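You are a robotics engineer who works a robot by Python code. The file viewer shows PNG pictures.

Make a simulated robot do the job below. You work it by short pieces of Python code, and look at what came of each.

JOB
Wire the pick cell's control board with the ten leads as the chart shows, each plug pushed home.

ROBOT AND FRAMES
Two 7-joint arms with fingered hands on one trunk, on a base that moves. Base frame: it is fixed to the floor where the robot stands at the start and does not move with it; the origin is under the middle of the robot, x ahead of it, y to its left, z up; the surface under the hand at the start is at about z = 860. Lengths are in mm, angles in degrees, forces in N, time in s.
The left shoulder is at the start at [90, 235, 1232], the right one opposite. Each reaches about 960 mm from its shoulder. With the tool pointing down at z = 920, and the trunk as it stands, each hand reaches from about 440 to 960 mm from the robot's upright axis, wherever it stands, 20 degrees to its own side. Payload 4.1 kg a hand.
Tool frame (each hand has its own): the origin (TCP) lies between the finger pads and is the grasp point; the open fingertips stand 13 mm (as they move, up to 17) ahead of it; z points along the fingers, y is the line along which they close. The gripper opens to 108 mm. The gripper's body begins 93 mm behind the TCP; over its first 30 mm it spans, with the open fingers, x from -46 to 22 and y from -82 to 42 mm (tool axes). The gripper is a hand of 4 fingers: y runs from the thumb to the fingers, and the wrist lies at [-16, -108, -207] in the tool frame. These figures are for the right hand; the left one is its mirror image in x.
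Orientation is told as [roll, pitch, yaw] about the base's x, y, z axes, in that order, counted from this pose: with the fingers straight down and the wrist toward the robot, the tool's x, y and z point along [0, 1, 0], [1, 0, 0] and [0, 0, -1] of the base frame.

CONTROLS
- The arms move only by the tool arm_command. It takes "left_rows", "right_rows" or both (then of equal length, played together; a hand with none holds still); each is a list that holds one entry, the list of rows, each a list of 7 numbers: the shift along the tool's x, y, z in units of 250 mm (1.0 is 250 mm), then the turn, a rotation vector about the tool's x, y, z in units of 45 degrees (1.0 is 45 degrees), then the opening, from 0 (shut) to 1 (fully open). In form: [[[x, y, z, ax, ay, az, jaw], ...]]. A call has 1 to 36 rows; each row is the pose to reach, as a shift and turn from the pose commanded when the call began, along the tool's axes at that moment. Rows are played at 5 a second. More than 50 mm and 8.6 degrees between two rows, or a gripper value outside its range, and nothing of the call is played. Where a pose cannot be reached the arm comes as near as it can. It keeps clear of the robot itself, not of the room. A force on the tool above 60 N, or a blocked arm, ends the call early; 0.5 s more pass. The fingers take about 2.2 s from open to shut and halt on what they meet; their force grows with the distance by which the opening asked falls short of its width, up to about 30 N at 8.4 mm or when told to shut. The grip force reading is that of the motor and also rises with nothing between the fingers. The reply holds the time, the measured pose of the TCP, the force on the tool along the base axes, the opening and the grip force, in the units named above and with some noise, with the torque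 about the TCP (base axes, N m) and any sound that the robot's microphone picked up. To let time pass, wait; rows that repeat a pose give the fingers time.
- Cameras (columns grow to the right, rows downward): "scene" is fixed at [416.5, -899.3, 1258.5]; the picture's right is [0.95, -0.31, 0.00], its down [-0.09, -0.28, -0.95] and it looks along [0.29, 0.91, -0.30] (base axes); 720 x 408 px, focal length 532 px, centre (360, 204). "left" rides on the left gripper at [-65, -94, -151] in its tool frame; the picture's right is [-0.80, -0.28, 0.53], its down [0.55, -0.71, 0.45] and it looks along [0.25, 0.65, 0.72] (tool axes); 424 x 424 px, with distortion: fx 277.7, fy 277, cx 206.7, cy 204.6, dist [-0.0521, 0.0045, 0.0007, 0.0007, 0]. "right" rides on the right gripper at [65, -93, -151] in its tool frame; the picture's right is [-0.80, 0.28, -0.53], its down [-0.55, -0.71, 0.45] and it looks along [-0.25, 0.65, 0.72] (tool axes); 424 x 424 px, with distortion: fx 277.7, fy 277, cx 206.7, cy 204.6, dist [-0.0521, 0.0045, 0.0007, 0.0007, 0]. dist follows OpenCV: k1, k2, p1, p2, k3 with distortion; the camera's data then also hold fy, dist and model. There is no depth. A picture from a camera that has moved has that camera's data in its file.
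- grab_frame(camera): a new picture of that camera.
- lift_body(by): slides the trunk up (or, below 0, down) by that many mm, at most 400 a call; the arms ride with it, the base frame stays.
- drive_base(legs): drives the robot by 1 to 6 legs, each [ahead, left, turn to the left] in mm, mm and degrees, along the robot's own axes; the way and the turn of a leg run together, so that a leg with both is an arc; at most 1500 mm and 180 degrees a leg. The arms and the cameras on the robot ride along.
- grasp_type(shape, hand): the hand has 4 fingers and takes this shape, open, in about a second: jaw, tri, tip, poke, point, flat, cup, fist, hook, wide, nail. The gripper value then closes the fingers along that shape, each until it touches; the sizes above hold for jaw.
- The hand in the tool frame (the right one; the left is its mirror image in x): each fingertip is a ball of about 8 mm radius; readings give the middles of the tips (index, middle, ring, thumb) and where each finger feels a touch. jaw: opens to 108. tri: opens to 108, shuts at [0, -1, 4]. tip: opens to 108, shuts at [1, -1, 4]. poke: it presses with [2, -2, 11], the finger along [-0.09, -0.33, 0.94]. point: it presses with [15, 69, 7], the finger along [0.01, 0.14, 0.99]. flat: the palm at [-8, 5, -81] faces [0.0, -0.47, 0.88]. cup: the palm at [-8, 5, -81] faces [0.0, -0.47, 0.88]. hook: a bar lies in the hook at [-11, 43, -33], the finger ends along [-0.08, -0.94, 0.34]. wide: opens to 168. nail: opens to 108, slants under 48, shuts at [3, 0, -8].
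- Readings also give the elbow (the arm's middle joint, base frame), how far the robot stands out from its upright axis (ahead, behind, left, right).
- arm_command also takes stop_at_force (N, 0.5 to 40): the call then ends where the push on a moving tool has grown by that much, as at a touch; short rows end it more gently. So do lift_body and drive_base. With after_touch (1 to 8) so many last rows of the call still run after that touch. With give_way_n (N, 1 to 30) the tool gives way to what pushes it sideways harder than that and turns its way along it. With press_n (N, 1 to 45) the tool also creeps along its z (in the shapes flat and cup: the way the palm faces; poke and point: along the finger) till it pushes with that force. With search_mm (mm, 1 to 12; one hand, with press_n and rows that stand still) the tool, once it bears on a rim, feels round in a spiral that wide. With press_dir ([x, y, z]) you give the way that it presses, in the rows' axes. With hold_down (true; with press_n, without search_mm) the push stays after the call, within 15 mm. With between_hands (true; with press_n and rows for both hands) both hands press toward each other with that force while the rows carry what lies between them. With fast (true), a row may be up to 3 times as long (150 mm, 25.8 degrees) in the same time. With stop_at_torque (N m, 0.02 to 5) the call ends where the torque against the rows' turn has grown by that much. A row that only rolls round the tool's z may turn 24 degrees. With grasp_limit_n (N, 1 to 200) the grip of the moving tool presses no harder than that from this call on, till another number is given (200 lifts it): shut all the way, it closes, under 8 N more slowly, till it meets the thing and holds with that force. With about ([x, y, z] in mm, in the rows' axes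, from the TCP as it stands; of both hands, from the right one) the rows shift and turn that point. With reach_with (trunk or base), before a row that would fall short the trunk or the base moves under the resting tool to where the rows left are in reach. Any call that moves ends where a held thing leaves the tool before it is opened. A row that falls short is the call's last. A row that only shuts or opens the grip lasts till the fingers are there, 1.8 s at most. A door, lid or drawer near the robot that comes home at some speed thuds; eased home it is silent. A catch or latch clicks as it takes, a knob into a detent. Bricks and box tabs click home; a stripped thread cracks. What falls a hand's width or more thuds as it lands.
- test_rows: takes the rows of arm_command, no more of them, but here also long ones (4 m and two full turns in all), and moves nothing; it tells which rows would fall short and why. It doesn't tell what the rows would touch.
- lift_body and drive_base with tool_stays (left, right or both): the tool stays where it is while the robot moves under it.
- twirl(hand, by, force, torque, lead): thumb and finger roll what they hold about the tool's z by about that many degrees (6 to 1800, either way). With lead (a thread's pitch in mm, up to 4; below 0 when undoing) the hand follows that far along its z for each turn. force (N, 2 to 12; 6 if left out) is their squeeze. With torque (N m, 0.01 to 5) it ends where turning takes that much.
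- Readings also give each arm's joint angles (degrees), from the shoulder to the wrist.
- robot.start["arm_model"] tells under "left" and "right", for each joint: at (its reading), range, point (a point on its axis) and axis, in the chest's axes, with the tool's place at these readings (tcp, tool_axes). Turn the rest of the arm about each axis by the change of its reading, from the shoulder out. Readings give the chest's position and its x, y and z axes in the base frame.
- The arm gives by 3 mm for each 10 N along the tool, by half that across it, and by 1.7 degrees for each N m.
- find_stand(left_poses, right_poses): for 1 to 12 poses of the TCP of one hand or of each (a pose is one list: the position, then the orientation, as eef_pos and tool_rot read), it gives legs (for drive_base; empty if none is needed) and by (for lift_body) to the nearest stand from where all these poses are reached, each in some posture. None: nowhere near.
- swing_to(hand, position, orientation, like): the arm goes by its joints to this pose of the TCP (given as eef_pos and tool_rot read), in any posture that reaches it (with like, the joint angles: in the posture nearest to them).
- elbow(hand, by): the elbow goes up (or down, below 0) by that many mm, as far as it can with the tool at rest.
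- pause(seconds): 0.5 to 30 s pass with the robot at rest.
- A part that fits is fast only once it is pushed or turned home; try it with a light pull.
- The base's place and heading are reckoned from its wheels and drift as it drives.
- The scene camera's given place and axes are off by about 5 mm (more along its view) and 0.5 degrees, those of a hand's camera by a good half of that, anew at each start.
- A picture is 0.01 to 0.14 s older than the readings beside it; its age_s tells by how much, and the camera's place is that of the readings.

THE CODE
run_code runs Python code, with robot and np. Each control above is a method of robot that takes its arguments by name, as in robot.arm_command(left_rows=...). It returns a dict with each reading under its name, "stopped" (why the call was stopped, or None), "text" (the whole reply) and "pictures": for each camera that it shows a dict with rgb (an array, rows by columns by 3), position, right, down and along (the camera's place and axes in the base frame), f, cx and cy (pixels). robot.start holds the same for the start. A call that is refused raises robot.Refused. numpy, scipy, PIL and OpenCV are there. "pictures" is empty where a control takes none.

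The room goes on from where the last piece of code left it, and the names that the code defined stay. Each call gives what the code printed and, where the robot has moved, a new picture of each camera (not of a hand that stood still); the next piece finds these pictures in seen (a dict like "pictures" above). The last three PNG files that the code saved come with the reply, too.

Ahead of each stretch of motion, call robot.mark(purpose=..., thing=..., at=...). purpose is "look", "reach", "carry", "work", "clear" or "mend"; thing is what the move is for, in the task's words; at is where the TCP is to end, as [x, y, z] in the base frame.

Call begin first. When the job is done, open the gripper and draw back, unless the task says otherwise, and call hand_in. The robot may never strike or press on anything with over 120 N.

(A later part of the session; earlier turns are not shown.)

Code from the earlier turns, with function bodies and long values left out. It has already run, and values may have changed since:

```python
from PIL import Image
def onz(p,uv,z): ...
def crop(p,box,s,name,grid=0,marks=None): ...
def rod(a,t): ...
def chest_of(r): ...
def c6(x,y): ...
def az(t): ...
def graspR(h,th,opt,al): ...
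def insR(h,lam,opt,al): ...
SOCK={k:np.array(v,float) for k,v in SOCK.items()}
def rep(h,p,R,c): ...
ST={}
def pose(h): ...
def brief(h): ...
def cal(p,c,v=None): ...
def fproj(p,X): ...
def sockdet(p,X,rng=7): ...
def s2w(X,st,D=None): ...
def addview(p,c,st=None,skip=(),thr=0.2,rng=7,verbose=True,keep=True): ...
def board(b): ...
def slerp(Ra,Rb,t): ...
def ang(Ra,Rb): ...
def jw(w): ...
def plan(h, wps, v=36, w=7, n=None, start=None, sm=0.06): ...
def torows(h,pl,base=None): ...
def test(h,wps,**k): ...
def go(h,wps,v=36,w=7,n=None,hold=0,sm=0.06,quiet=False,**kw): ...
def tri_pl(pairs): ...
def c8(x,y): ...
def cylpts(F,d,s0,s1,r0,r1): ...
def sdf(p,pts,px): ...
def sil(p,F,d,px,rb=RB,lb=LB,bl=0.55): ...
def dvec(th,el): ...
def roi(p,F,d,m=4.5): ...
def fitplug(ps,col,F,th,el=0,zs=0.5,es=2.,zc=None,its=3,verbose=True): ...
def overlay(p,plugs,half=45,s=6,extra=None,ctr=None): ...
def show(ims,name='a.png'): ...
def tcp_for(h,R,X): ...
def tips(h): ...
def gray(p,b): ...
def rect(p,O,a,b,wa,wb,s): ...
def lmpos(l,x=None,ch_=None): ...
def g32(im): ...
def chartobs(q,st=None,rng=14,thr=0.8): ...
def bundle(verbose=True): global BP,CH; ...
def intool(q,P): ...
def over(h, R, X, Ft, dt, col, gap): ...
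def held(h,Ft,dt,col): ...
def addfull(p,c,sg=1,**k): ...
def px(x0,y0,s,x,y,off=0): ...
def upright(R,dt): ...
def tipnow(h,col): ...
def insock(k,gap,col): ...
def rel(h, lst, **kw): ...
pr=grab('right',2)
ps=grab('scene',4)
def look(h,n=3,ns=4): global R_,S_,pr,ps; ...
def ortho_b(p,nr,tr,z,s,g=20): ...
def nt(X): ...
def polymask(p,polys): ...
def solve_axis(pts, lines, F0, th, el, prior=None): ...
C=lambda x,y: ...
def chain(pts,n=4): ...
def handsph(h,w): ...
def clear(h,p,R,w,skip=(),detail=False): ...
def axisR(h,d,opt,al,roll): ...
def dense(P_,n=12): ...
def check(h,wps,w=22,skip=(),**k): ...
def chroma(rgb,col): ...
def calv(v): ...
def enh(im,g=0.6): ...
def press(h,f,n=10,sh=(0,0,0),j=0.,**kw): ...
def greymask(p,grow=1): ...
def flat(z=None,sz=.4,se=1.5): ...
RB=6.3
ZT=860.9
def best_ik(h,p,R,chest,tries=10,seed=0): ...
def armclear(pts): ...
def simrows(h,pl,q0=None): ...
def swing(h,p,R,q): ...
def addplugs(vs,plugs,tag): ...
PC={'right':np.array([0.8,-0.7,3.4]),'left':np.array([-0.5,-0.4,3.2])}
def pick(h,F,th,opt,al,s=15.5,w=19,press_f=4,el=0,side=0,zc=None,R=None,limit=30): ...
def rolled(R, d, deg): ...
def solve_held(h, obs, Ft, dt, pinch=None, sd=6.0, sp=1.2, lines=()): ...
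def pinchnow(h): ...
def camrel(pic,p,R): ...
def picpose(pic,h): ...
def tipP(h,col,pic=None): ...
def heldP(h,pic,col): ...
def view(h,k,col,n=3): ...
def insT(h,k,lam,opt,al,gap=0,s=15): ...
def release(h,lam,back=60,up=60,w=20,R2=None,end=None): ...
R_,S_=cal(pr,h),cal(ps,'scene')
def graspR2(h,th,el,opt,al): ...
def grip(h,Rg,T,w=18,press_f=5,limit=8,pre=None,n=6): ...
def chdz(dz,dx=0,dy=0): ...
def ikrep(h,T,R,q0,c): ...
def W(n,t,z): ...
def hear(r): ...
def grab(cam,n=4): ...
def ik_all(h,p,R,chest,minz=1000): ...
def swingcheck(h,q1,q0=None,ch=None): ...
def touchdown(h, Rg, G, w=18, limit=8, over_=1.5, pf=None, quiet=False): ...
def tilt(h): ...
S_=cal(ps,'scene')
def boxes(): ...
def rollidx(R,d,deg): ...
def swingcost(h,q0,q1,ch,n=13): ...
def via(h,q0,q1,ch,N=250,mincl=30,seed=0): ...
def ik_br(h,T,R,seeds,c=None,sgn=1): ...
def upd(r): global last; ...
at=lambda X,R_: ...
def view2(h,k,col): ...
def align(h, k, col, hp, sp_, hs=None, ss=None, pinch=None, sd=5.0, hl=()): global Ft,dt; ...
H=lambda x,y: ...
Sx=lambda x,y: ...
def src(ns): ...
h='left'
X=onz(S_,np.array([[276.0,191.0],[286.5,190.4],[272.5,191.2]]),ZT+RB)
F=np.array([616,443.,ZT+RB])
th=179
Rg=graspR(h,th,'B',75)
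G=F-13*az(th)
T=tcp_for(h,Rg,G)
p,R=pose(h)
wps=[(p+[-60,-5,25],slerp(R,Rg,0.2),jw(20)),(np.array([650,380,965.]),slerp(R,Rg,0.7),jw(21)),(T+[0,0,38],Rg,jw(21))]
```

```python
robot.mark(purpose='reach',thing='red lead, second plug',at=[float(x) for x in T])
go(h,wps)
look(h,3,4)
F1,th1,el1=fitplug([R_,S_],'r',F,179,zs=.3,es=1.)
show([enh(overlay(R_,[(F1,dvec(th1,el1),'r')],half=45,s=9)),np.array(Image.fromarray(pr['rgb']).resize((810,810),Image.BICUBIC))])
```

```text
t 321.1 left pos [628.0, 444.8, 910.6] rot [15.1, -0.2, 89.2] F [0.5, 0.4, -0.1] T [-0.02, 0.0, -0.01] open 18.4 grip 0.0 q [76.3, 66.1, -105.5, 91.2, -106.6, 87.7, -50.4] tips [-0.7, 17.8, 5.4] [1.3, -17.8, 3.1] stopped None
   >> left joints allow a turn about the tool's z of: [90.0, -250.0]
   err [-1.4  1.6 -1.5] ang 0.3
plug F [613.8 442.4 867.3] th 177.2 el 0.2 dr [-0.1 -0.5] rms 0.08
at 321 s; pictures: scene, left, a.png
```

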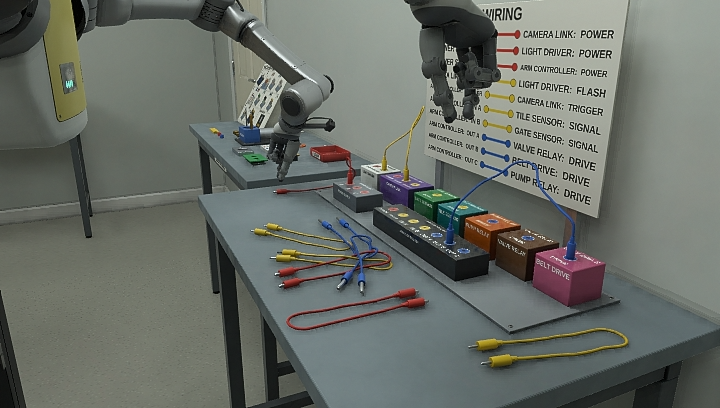

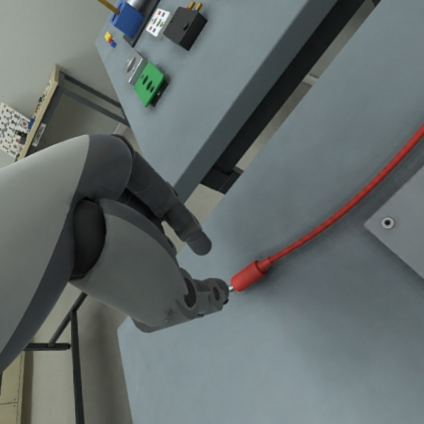

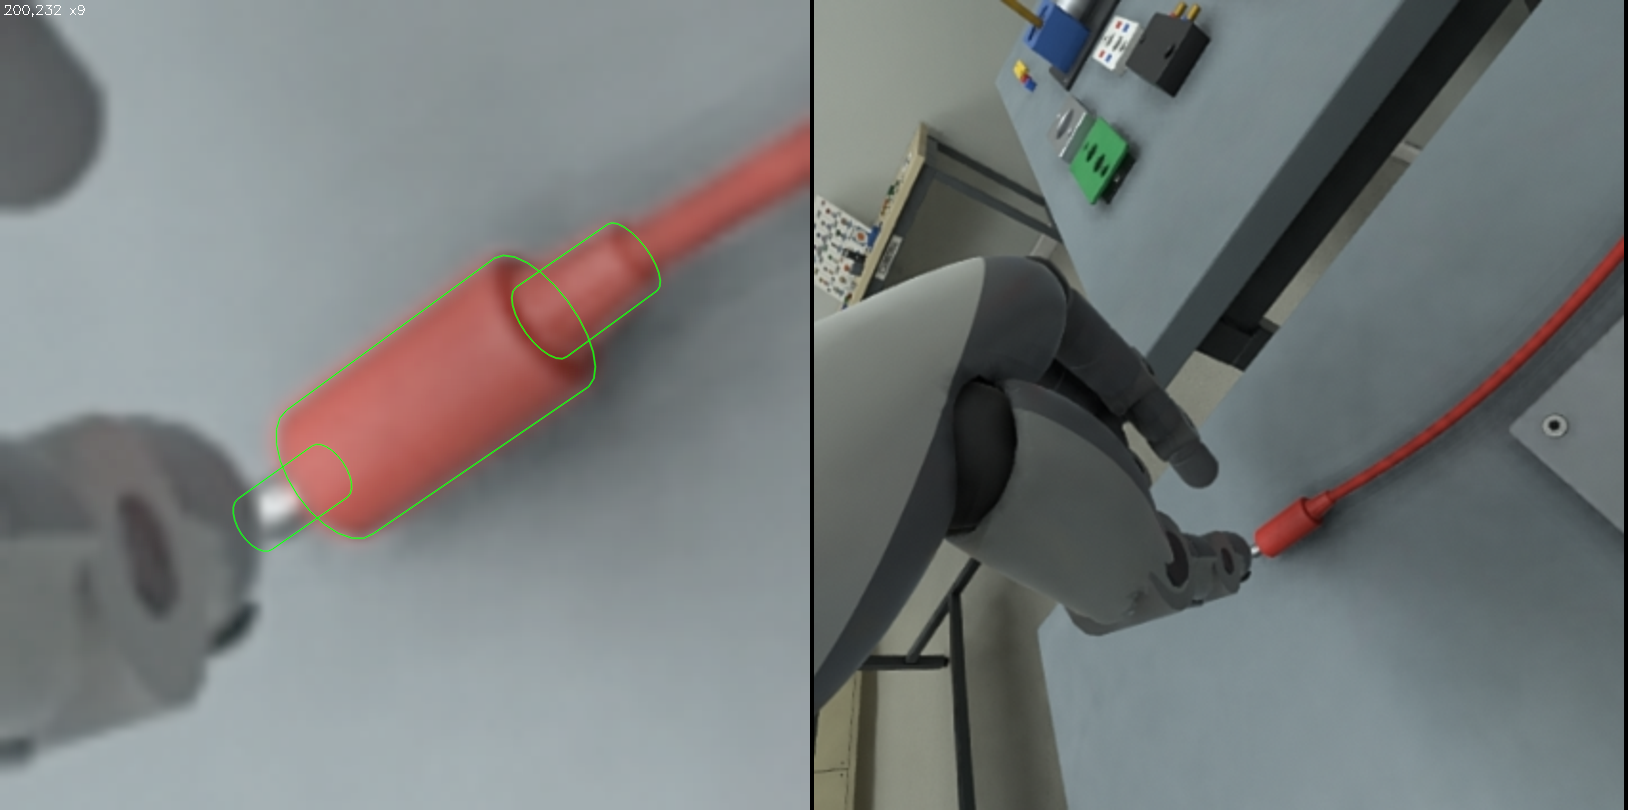

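```python
Rg=graspR(h,th1,'B',75); G=F1-14*az(th1); G[2]=ZT+10
T=touchdown(h,Rg,G,w=19,limit=6,over_=1.0)
p,R=pose(h); pc=p+R@PC[h]
robot.mark(purpose='carry',thing='red lead, second plug (turn it for a firm grip)',at=[float(x) for x in p+[-4,18,0]])
R2=rod([0,0,1.],np.radians(-41))@R; pc2=pc+[-4,18,1.5]
go(h,[(tcp_for(h,R,pc+[0,0,2]),R,0.),(tcp_for(h,R2,pc2),R2,0.)],w=8,v=20)
tilt(h)
if ST['left_opening']>8:
    robot.mark(purpose='reach',thing='red lead, second plug',at=[float(x) for x in pc2])
    R3=graspR(h,139,'B',34)
    rel(h,[([0,0,0],jw(20))])
    go(h,[(tcp_for(h,slerp(R2,R3,.25),pc2+[0,0,10]),slerp(R2,R3,.25),jw(20)),(tcp_for(h,R3,pc2+[0,0,14]),R3,jw(20))],w=7.5)
look(h,3,4)
F2,th2,el2=fitplug([R_,S_],'r',np.r_[(pc2+14*az(137))[:2],ZT+RB],140,zs=.3,es=1.)
show([enh(overlay(R_,[(F2,dvec(th2,el2),'r')],half=45,s=9)),enh(overlay(S_,[(F2,dvec(th2,el2),'r')],half=25,s=16))])
```

```text
down [-0.2 -2.   1.2] [0.2, 0.2, 0.3] stop None
t 325.1 left pos [629.9, 439.5, 875.0] rot [15.0, -0.1, 87.2] F [0.3, 0.6, 1.3] T [0.03, 0.0, -0.02] open 3.6 grip 6.0 q [73.2, 62.9, -105.8, 88.4, -109.0, 84.7, -50.0] tips [-1.1, 9.7, 4.2] [0.4, -13.4, 3.2] stopped None
   >> left_touch: [[-1.3, 5.1, 7.1], -, -, [-1.8, -6.9, 5.1]]
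   >> left joints allow a turn about the tool's z of: [90.0, -250.0]
contact vec idx [-0.2 -4.6  2.9] thumb [-2.2  6.5  1.9] touch dist 12.2 tips 23.2
t 327.1 left pos [626.9, 459.2, 874.8] rot [14.6, 0.2, 46.0] F [-0.4, 0.5, -0.1] T [0.0, 0.0, 0.0] open 3.7 grip 6.1 q [76.1, 70.5, -112.1, 105.2, -133.7, 70.6, -67.5] tips [-0.9, 8.4, 5.1] [0.4, -13.4, 3.2] stopped None
   >> left_touch: [[-1.0, 4.1, 7.3], -, -, [-0.8, -6.6, 6.3]]
   >> left joints allow a turn about the tool's z of: [60.0, -280.0]
   err [ 0.8  2.  -1.7] ang 0.5
contact vec idx [-0.1 -4.3  2.2] thumb [-1.2  6.8  3.1] touch dist 10.7 tips 21.9
plug F [627.2 461.2 861.4] th 113.8 el -25.9 dr [-0.7 -1.8] rms 0.35
at 327 s; pictures: scene, left, a.png
```

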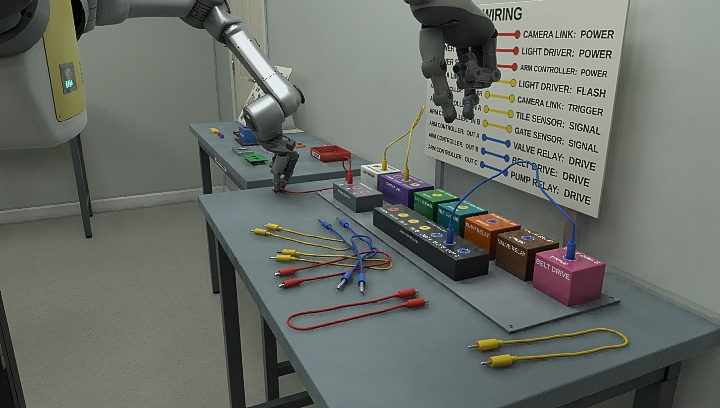

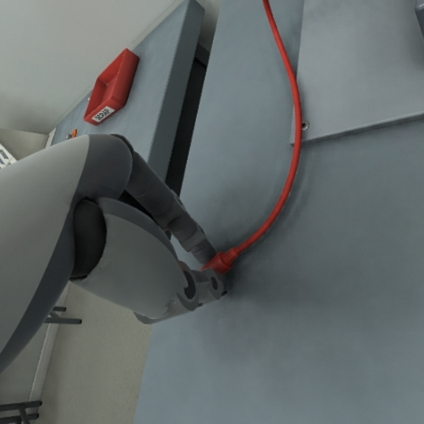

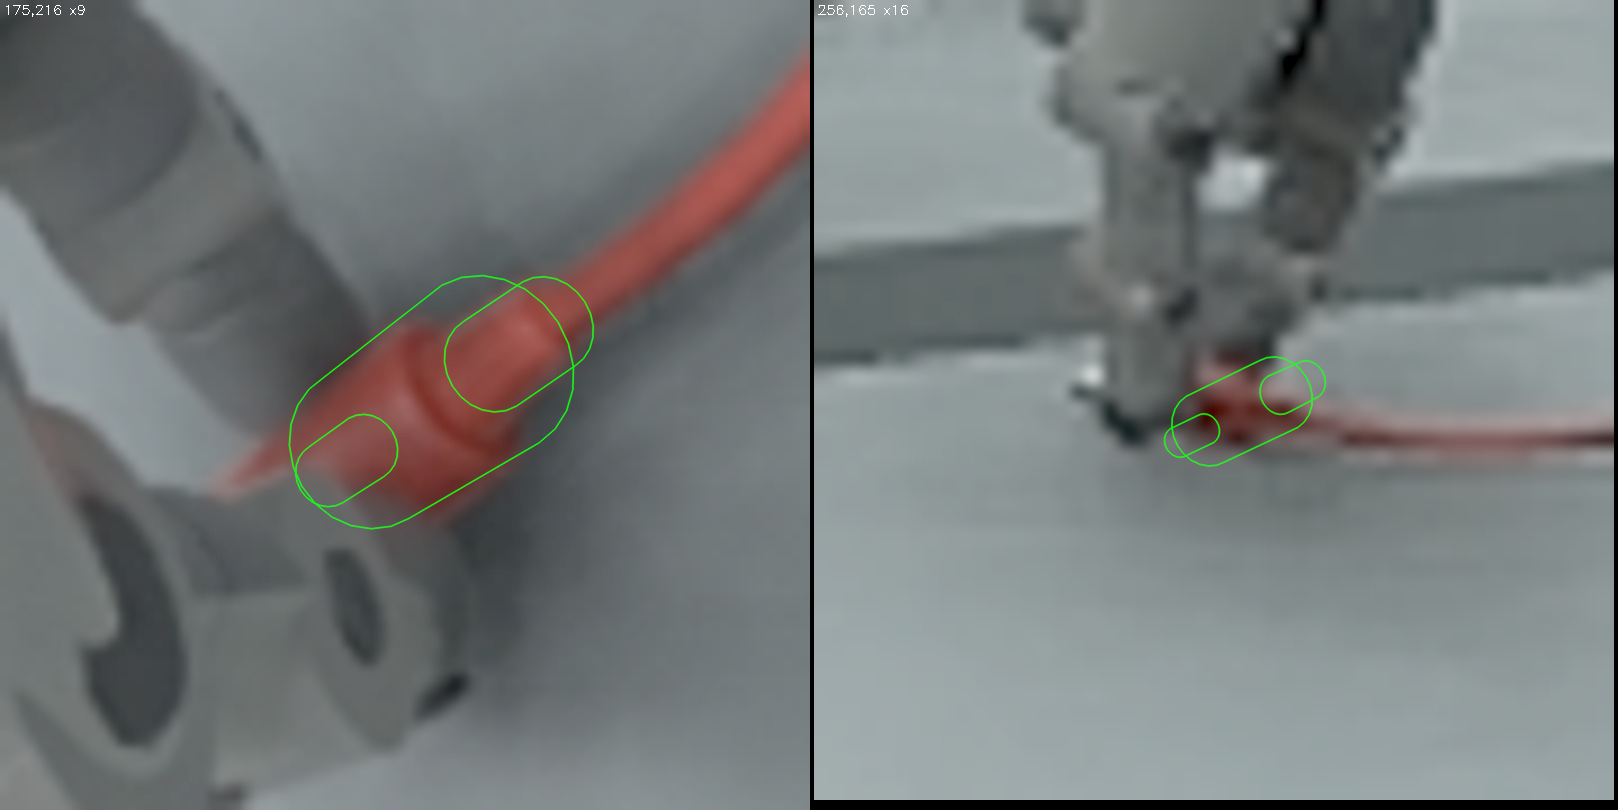

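```python
robot.mark(purpose='reach',thing='red lead, second plug',at=[float(x) for x in pc2])
R3=graspR(h,141,'B',34); p,R=pose(h)
rel(h,[([0,0,0],jw(20))])
go(h,[(tcp_for(h,slerp(R2,R3,.25),pc2+[0,0,10]),slerp(R2,R3,.25),jw(20)),(tcp_for(h,R3,pc2+[0,0,16]),R3,jw(20))],w=7.5)
look(h,3,4)
F2,th2,el2=fitplug([R_],'r',np.r_[(pc2+14*az(141))[:2],ZT+RB],143,zs=.2,es=.3)
show([enh(overlay(R_,[(F2,dvec(th2,el2),'r')],half=45,s=9)),enh(overlay(S_,[(F2,dvec(th2,el2),'r')],half=25,s=16))])
```

```text
t 330.6 left pos [627.7, 453.6, 892.9] rot [56.3, 0.0, 51.0] F [0.8, 0.3, 0.0] T [0.03, 0.01, -0.01] open 19.4 grip 0.1 q [77.7, 47.3, -117.4, 78.9, -114.4, 98.3, -92.9] tips [0.3, 18.3, 5.1] [0.0, -19.1, 3.3] stopped None
   >> left joints allow a turn about the tool's z of: [70.0, -70.0]
   err [ 0.1 -2.3  1.4] ang 0.3
plug F [609.4 465.5 867.4] th 166.2 el 0.1 dr [-0.2] rms 0.07
at 331 s; pictures: scene, left, a.png
```

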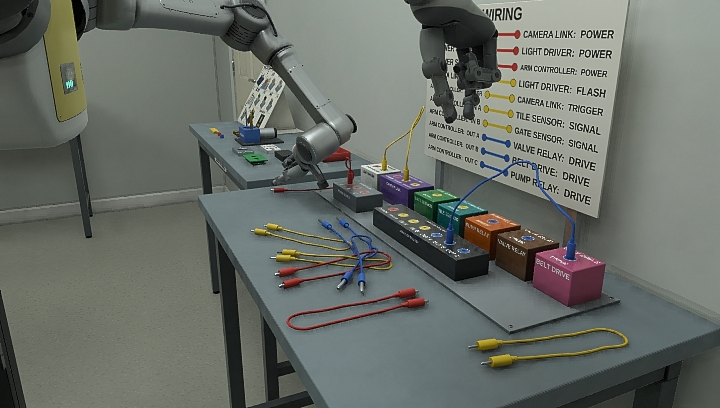

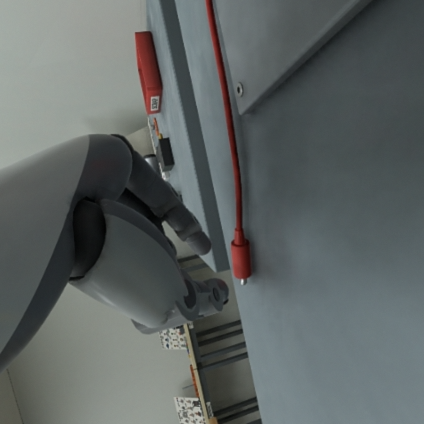

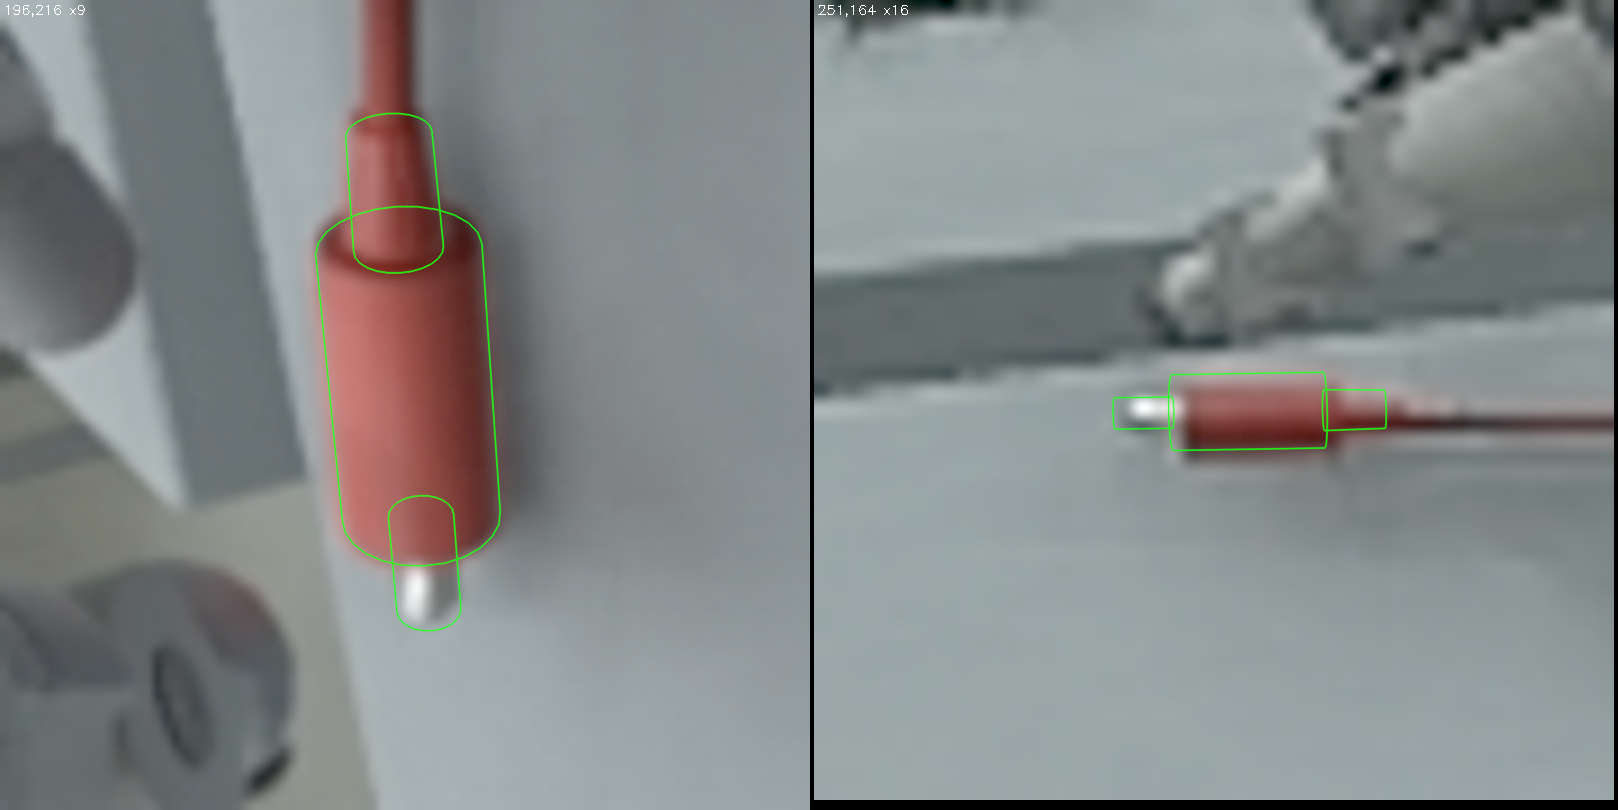

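```python
F2,th2,el2=fitplug([R_,S_],'r',F2,166,zs=.3,es=.5)
print(nt(F2))
for al in (33,36,39):
  for thh in (166,160,155,150):
    Rg=graspR(h,thh,'B',al); G=F2-16*az(th2); G[2]=ZT+7.5; T=tcp_for(h,Rg,G)
    cam=T+Rg@np.array([-65,-93,-151.])
    print(al,thh,clear(h,T,Rg,18,skip=('table','board'),detail=True),'cam',nt(cam).round(), 'wrist',nt(T+Rg@np.array([16,-108,-207.])).round(),ikrep(h,T,Rg,[74,40,-118,58,-100,99,-94],chest_of(ST)))
crop(ps,(260,110,400,220),10,'c.png',grid=10)
```

```text
plug F [610.5 463.2 868.1] th 165.7 el 0.0 dr [-0.3 -0.6] rms 0.09
[666.5 378.1 868.1]
33 166 (-38.2, 'cordPA', [16.0, -108.0, -207.0]) cam [800. 225. 898.] wrist [797. 210. 997.] e 0/0 mg 13 q [72, 42, -116, 53, -98, 102, -97] elb [ 555.  400. 1241.] arm -23
33 160 (-20.1, 'psu', [-65.0, -93.0, -151.0]) cam [784. 214. 898.] wrist [780. 199. 997.] e 0/0 mg 15 q [73, 42, -117, 58, -101, 100, -96] elb [ 556.  401. 1250.] arm -23
33 155 (-5.9, 'psu', [-65.0, -93.0, -151.0]) cam [770. 206. 898.] wrist [764. 191. 997.] e 0/0 mg 16 q [74, 43, -118, 62, -104, 99, -96] elb [ 556.  402. 1256.] arm -23
33 150 (8.9, 'psu', [-65.0, -93.0, -151.0]) cam [755. 198. 898.] wrist [748. 185. 997.] e 0/0 mg 18 q [75, 43, -119, 66, -107, 97, -95] elb [ 557.  403. 1262.] arm -23
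36 166 (-30.0, 'cordPA', [16.0, -108.0, -207.0]) cam [798. 226. 907.] wrist [ 791.  213. 1005.] e 0/0 mg 15 q [73, 44, -116, 56, -98, 100, -94] elb [ 552.  410. 1250.] arm -14
36 160 (-18.5, 'psu', [-65.0, -93.0, -151.0]) cam [783. 215. 907.] wrist [ 774.  202. 1005.] e 0/0 mg 17 q [74, 44, -116, 61, -102, 98, -93] elb [ 552.  411. 1258.] arm -14
36 155 (-4.4, 'psu', [-65.0, -93.0, -151.0]) cam [768. 206. 907.] wrist [ 758.  195. 1005.] e 0/0 mg 18 q [74, 45, -117, 65, -105, 97, -93] elb [ 553.  412. 1263.] arm -14
36 150 (10.3, 'psu', [-65.0, -93.0, -151.0]) cam [754. 200. 907.] wrist [ 743.  189. 1005.] e 0/0 mg 19 q [75, 45, -118, 69, -108, 96, -92] elb [ 553.  413. 1269.] arm -14
39 166 (-20.2, 'cordPA', [16.0, -108.0, -207.0]) cam [796. 227. 915.] wrist [ 784.  216. 1014.] e 0/0 mg 17 q [73, 46, -115, 59, -99, 98, -91] elb [ 548.  419. 1258.] arm -6
39 160 (-10.8, 'psu', [-65.0, -93.0, -151.0]) cam [781. 216. 915.] wrist [ 767.  206. 1014.] e 0/0 mg 18 q [74, 46, -116, 64, -103, 97, -90] elb [ 548.  420. 1265.] arm -6
39 155 (-0.6, 'psu', [-65.0, -93.0, -151.0]) cam [767. 208. 915.] wrist [ 752.  199. 1014.] e 0/0 mg 19 q [75, 46, -116, 68, -106, 96, -90] elb [ 549.  422. 1270.] arm -6
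39 150 (13.2, 'psu', [-65.0, -93.0, -151.0]) cam [752. 201. 915.] wrist [ 737.  194. 1014.] e 0/0 mg 20 q [75, 47, -117, 72, -109, 95, -90] elb [ 549.  423. 1275.] arm -6
at 331 s; pictures: c.png
```

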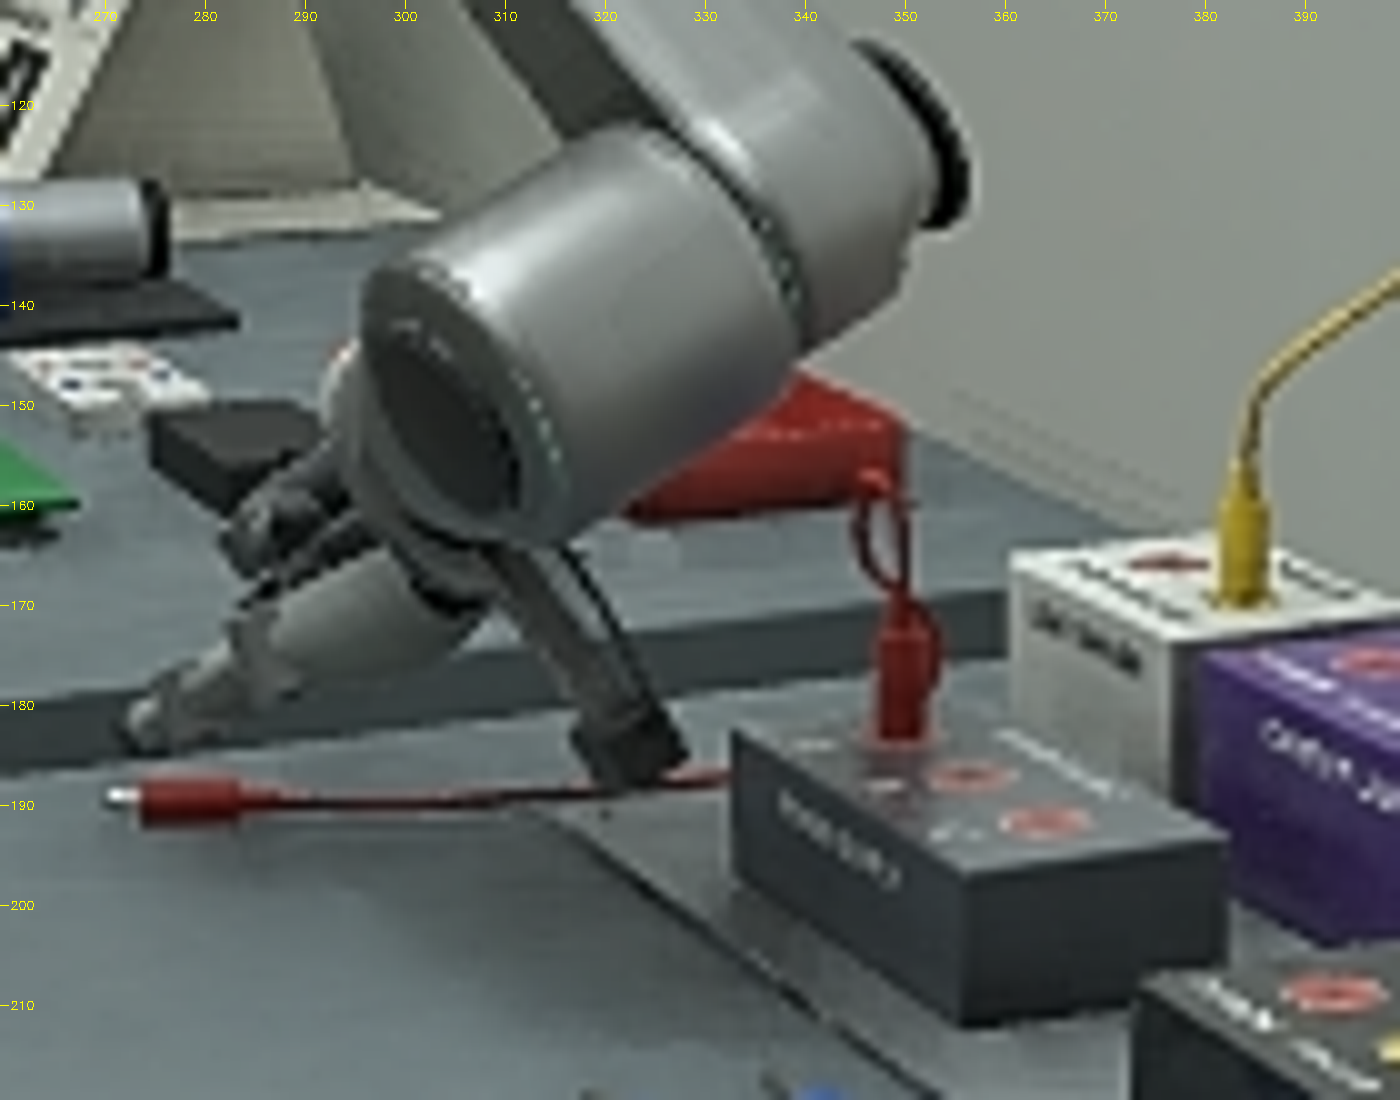

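```python
Rg=graspR(h,152,'B',34.5); G=F2-15.5*az(th2); G[2]=ZT+7.5
robot.mark(purpose='reach',thing='red lead, second plug',at=[float(x) for x in tcp_for(h,Rg,G)])
T=touchdown(h,Rg,G,w=24,limit=8,over_=1.5,pf=4)
look(h,3,4)
F3,th3,el3=fitplug([R_],'r',F2,158,zs=.3,es=.5)
show([enh(overlay(R_,[(F3,dvec(th3,el3),'r')],half=45,s=9)),enh(overlay(S_,[(F3,dvec(th3,el3),'r')],half=25,s=16))])
```

```text
down [0.3 2.3 2.5] [0.3, -0.1, 0.8] stop [[-3.2, 21.0, 14.1], None, None, None]
t 335.4 left pos [628.2, 454.7, 871.6] rot [55.5, -0.4, 61.7] F [0.6, 0.5, 4.8] T [0.09, 0.03, 0.01] open 9.9 grip 8.0 q [73.6, 45.0, -114.7, 67.8, -109.1, 99.2, -93.1] tips [-1.0, 9.6, 3.4] [0.2, -14.0, 1.9] stopped None
   >> left_touch: [[-3.0, 8.3, 8.7], -, -, [-0.7, -8.1, 4.2]]
   >> left joints allow a turn about the tool's z of: [70.0, -50.0]
moved [-0.2 -1.9  0.4]
contact vec idx [-2.  -1.3  5.3] thumb [-0.9  5.9  2.3] touch dist 17.2 tips 23.7
plug F [618.4 462.5 866.6] th 146.0 el -2.1 dr [-0.7] rms 0.22
at 335 s; pictures: scene, left, a.png
```

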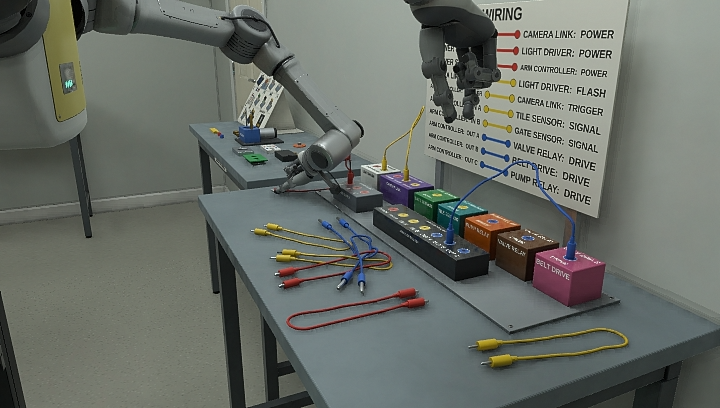

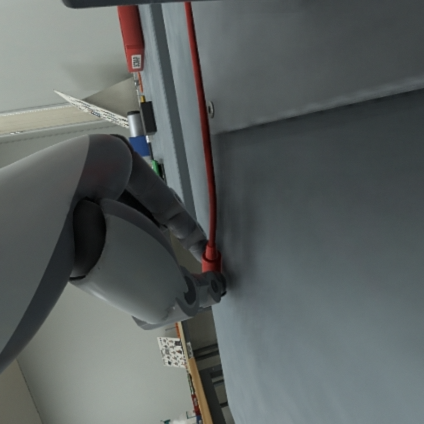

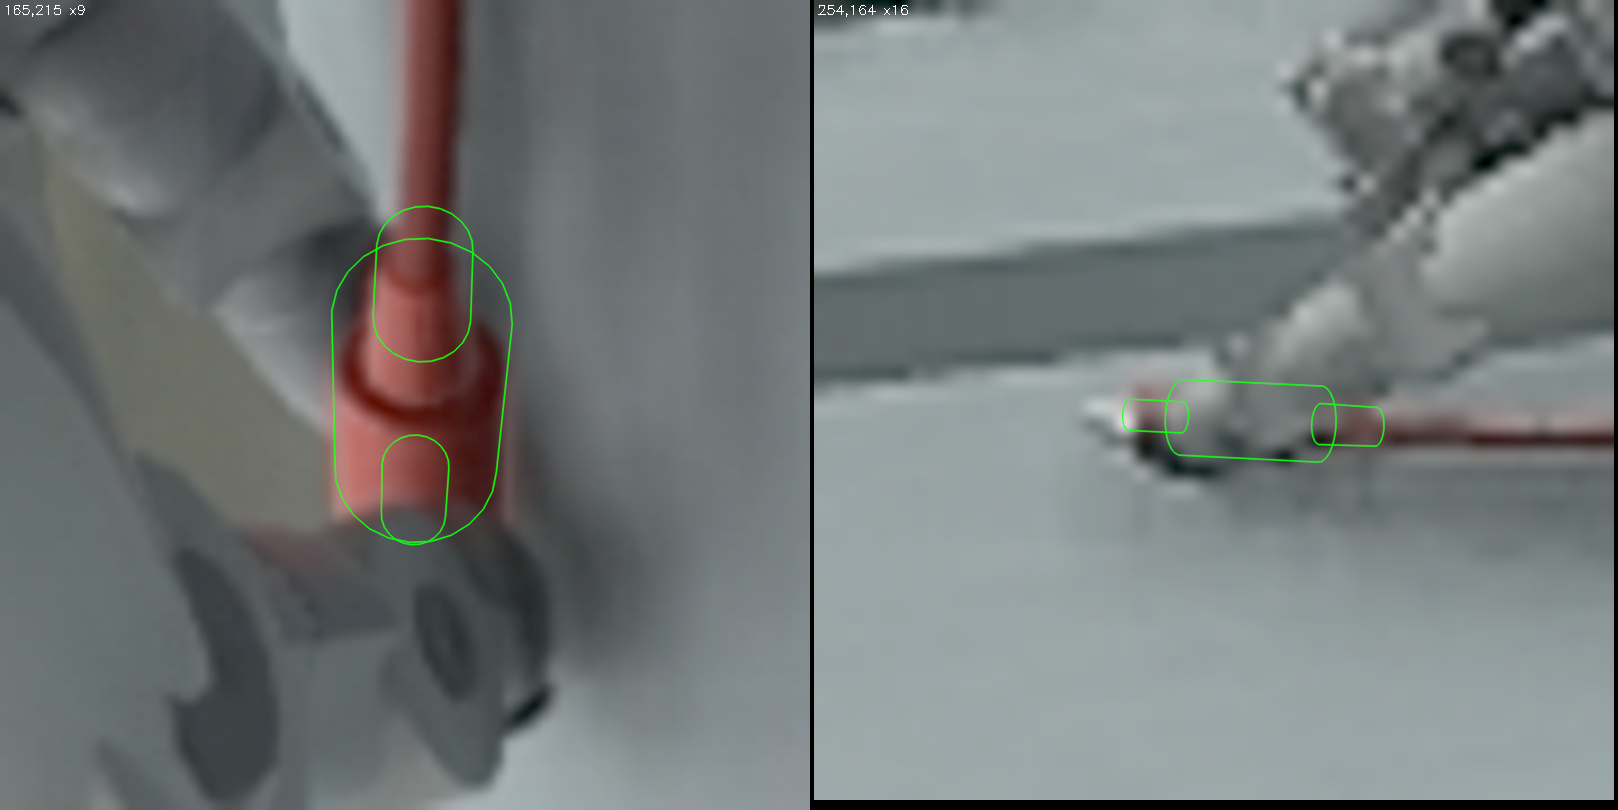

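```python
def ctilt(h,d):
    t=ST[h+'_touch']; c=np.array(ST[h+'_fingertips'])
    if t is None or t[0] is None or t[3] is None: print('no touch pair',t); return None
    n=np.cross(d,[0,1,0]); n/=np.linalg.norm(n); n*=np.sign(n[2])
    a,b=np.array(t[0])-c[0],np.array(t[3])-c[3]
    ti,tt=np.degrees(np.arctan2(a@n,-a[1])),np.degrees(np.arctan2(b@n,b[1]))
    print('tilt idx %.0f thumb %.0f mean %.0f | axial %.1f %.1f | touch dist %.1f tips %.1f'%(ti,tt,(ti+tt)/2,a@d,b@d,np.linalg.norm(np.array(t[0])-t[3]),np.linalg.norm(c[0]-c[3]))); return (ti+tt)/2
dt=np.array([np.sin(np.radians(34.5)),0,np.cos(np.radians(34.5))])
robot.mark(purpose='carry',thing='red lead, second plug to CAMERA LINK: POWER',at=[float(x) for x in SOCK['CP']+[0,0,18]])
rel(h,[([0,0,4],0.),([0,0,9],0.)],grasp_limit_n=8); brief(h); ctilt(h,dt)
look(h,1,1)
show([enh(crop(pr,(170,215,260,305),9,'c.png')),enh(crop(ps,(254,164,304,214),16,'c.png'))])
```

```text
t 336.3 left pos [628.9, 454.9, 878.2] rot [55.2, -0.2, 61.8] F [0.3, 0.6, -0.1] T [-0.02, -0.02, 0.03] open 8.8 grip 3.8 q [74.5, 45.9, -114.7, 69.2, -108.9, 99.6, -93.0] tips [-0.4, 11.4, 5.2] [-0.4, -15.2, 2.4] stopped None
   >> left_touch: [[-2.2, 5.3, 3.8], -, -, [-1.2, -7.9, 5.3]]
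   >> left joints allow a turn about the tool's z of: [70.0, -50.0]
tilt idx 6 thumb 18 mean 12 | axial -2.2 1.9 | touch dist 13.3 tips 26.7
at 336 s; pictures: scene, left, c.png, a.png
```

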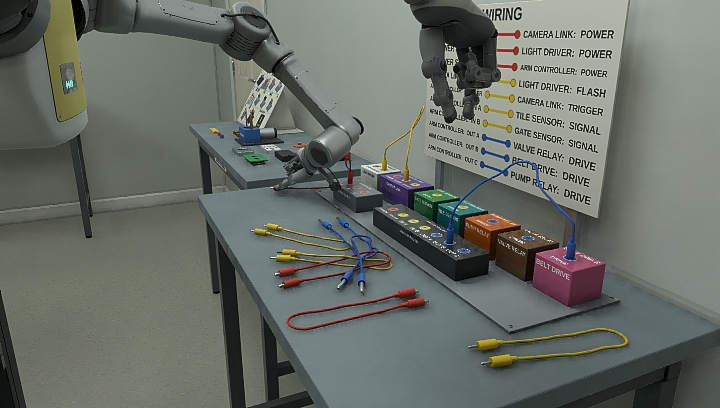

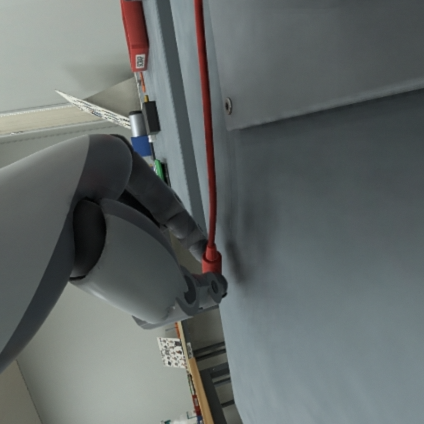

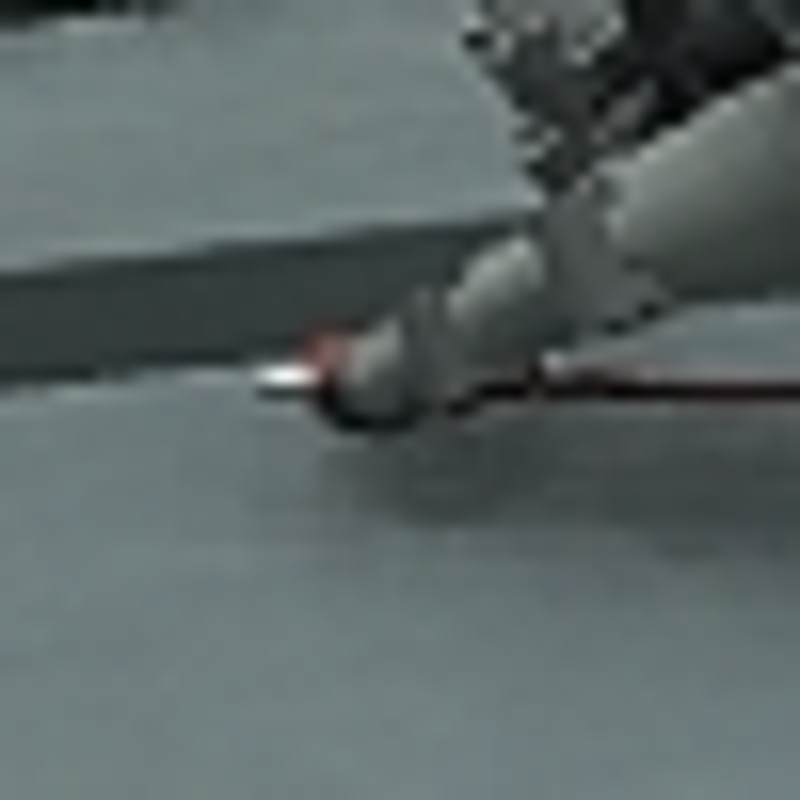

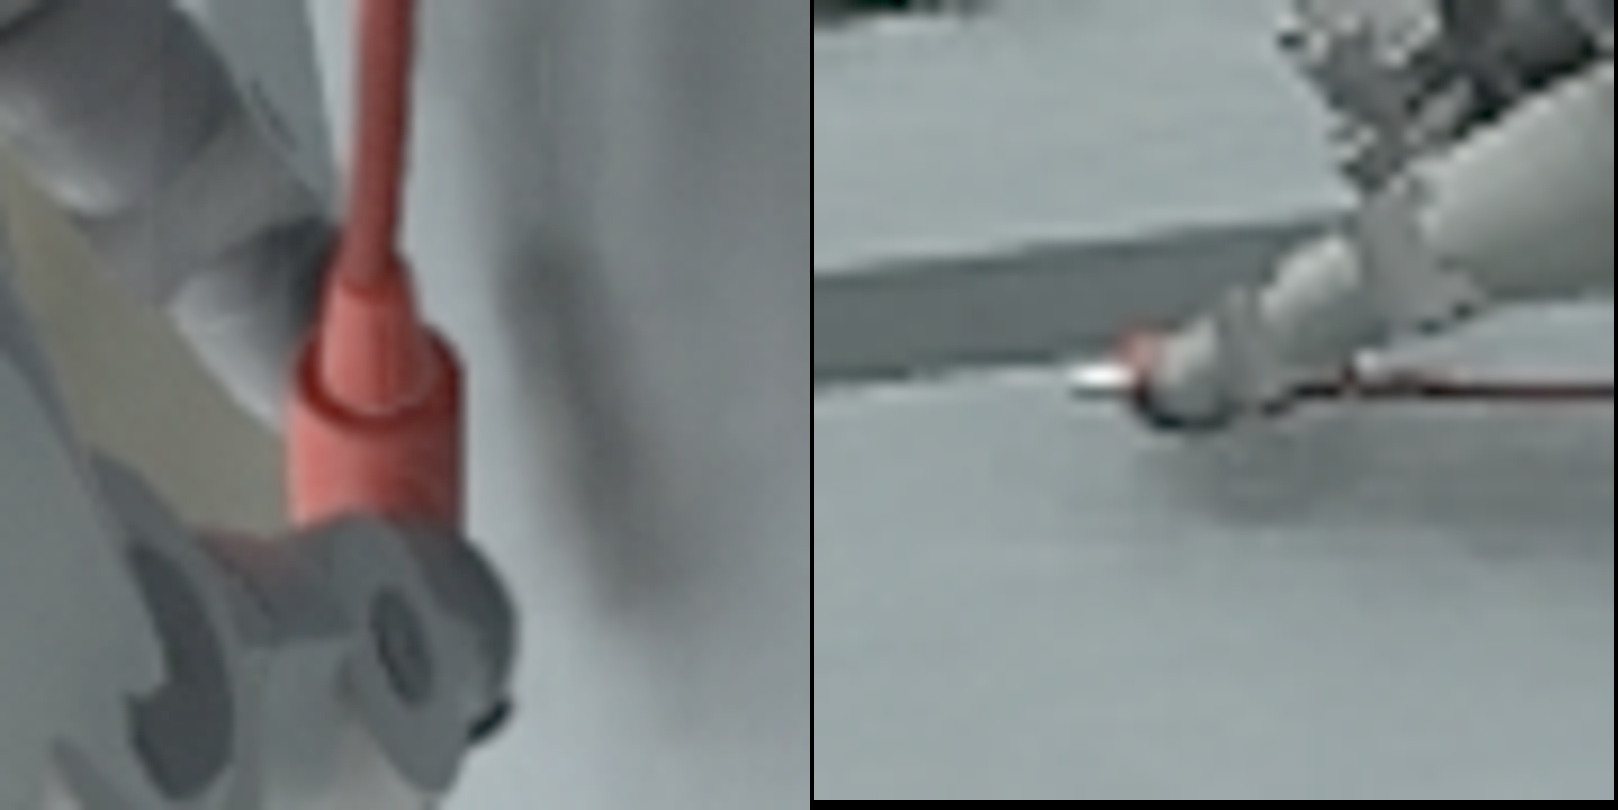

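```python
r=robot.grab_frame(camera='left'); print([k for k in r.keys()]); print(r['text'][:600])
look(h,3,4)
p,R=picpose(pr,h)
# picks: centre of rear face, end of collar, cord
a=enh(crop(pr,(185,230,245,290),14,'c.png',grid=5)); b=enh(crop(ps,(262,172,302,202),24,'c.png',grid=5)); show([a,b])
```

```text
['stopped', 'text', 'taken', 'pictures']
taken
at 336 s; pictures: c.png, a.png
```

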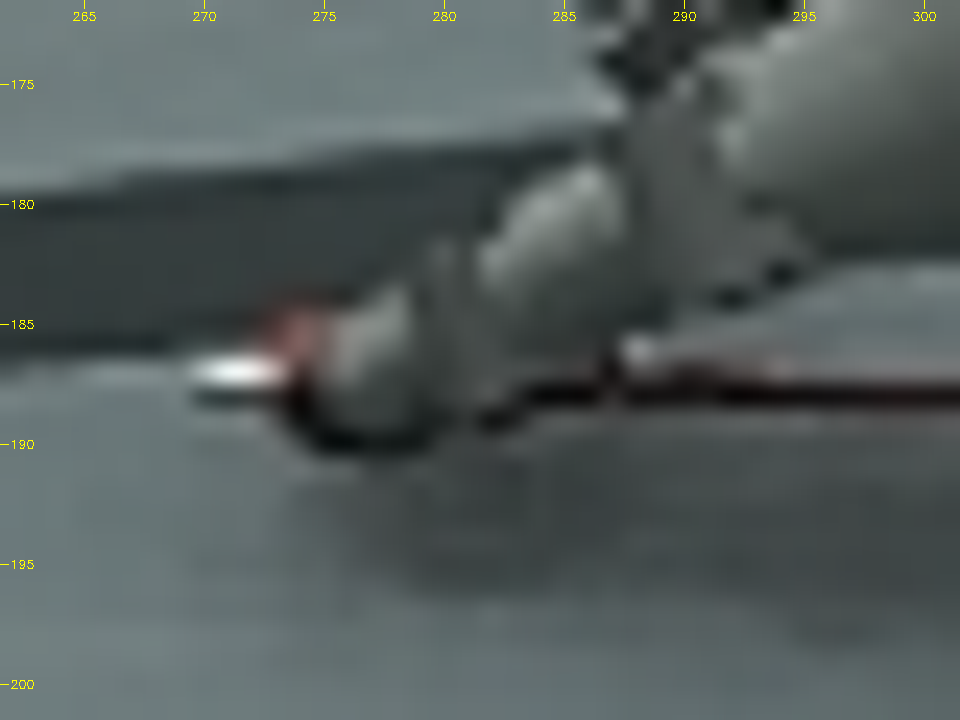

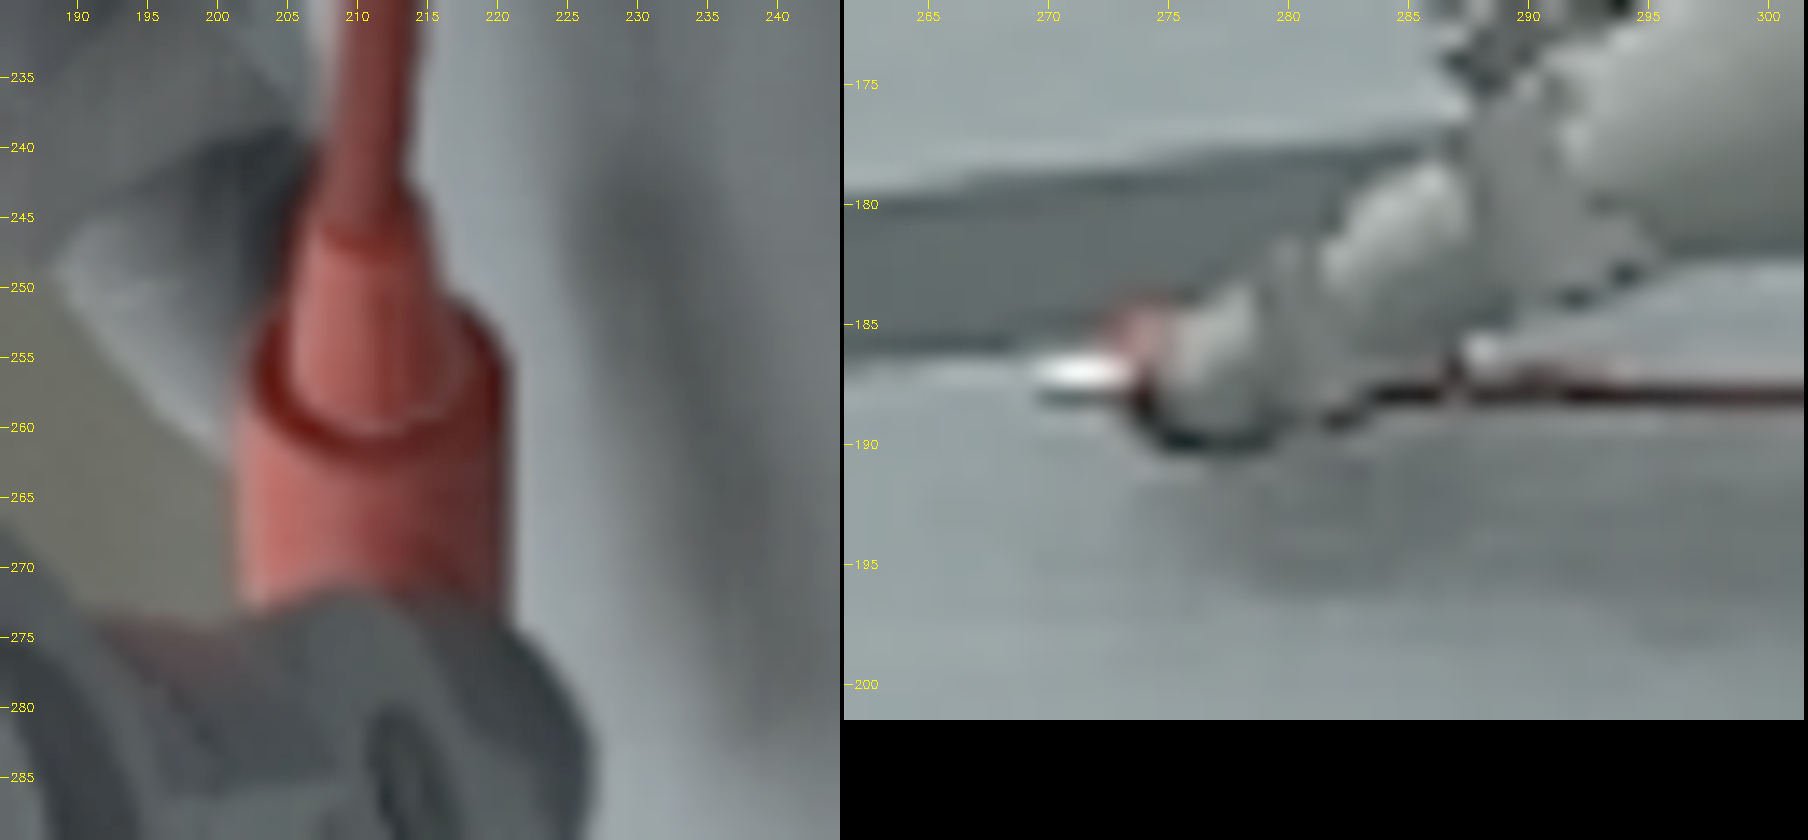

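```python
P_=picpose(pr,h); pin=pinchnow(h); dt0=dt.copy(); Ft=pin+15*dt0
obs=[(R_,P_,-25.5,np.array([211.4,256.2]),.4),(R_,P_,-35.5,np.array([210.5,244.3]),.6),(S_,P_,9.5,np.array([269.4,187.3]),.8),(S_,P_,0,np.array([273.,187.1]),.8)]
Ft,dt=solve_held(h,obs,Ft,dt0,pinch=pin,sd=15,sp=.8)
c=np.array(ST['left_fingertips']); mid=(c[0]+c[3])/2; v=Ft-mid; v-=(v@dt)*dt; print('axis offset from tip centres',v,'s',(Ft-mid)@dt)
show([enh(overlay(R_,heldP(h,pr,'r'),half=35,s=12)),enh(overlay(S_,heldP(h,pr,'r'),half=20,s=21))])
for lam in (175,185,195):
    R=upright(insR(h,lam,'B',34.5),dt); T=over(h,R,SOCK['CP'],Ft,dt,'r',-9.5)
    print(lam,clear(h,T,R,14,skip=('C',),detail=True),clear(h,T,R,14,skip=('C','archY'),detail=True),ikrep(h,T,R,[83,49,-115,104,-149,89,27],chest_of(ST)))
```

```text
F [ 6.7 -5.3 17.9] d [ 57.3 -19.5  79.6] dang [-1.2 11.4] sd [0.9 1.2 0.9 1.8 3.2] res [-0.8 -0.9  0.5  0.8 -0.8 -0.3 -0.8 -0.  -0.1  0.8 -0.  -0.7  0.2  0.7 -1.2 -0.8]
axis offset from tip centres [-2.1 -0.2  1.4] s 15.935427902295112
175 (-2.7, 'archY', [-8.0, 38.0, -40.0]) (13.2, 'plugCF', [-0.0, -18.0, -11.0]) e 0/0 mg 32 q [87, 36, -115, 73, -132, 77, -10] elb [ 588.  333. 1323.] arm 60
185 (2.5, 'archY', [-7.0, 35.0, -34.0]) (9.1, 'plugCF', [-0.0, -19.0, -18.0]) e 0/0 mg 32 q [86, 31, -115, 65, -125, 82, -9] elb [ 594.  306. 1312.] arm 60
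195 (4.1, 'plugCF', [-0.0, -20.0, -24.0]) (4.1, 'plugCF', [-0.0, -20.0, -24.0]) e 0/0 mg 28 q [86, 27, -114, 55, -118, 87, -10] elb [ 598.  280. 1297.] arm 60
at 336 s; pictures: a.png
```

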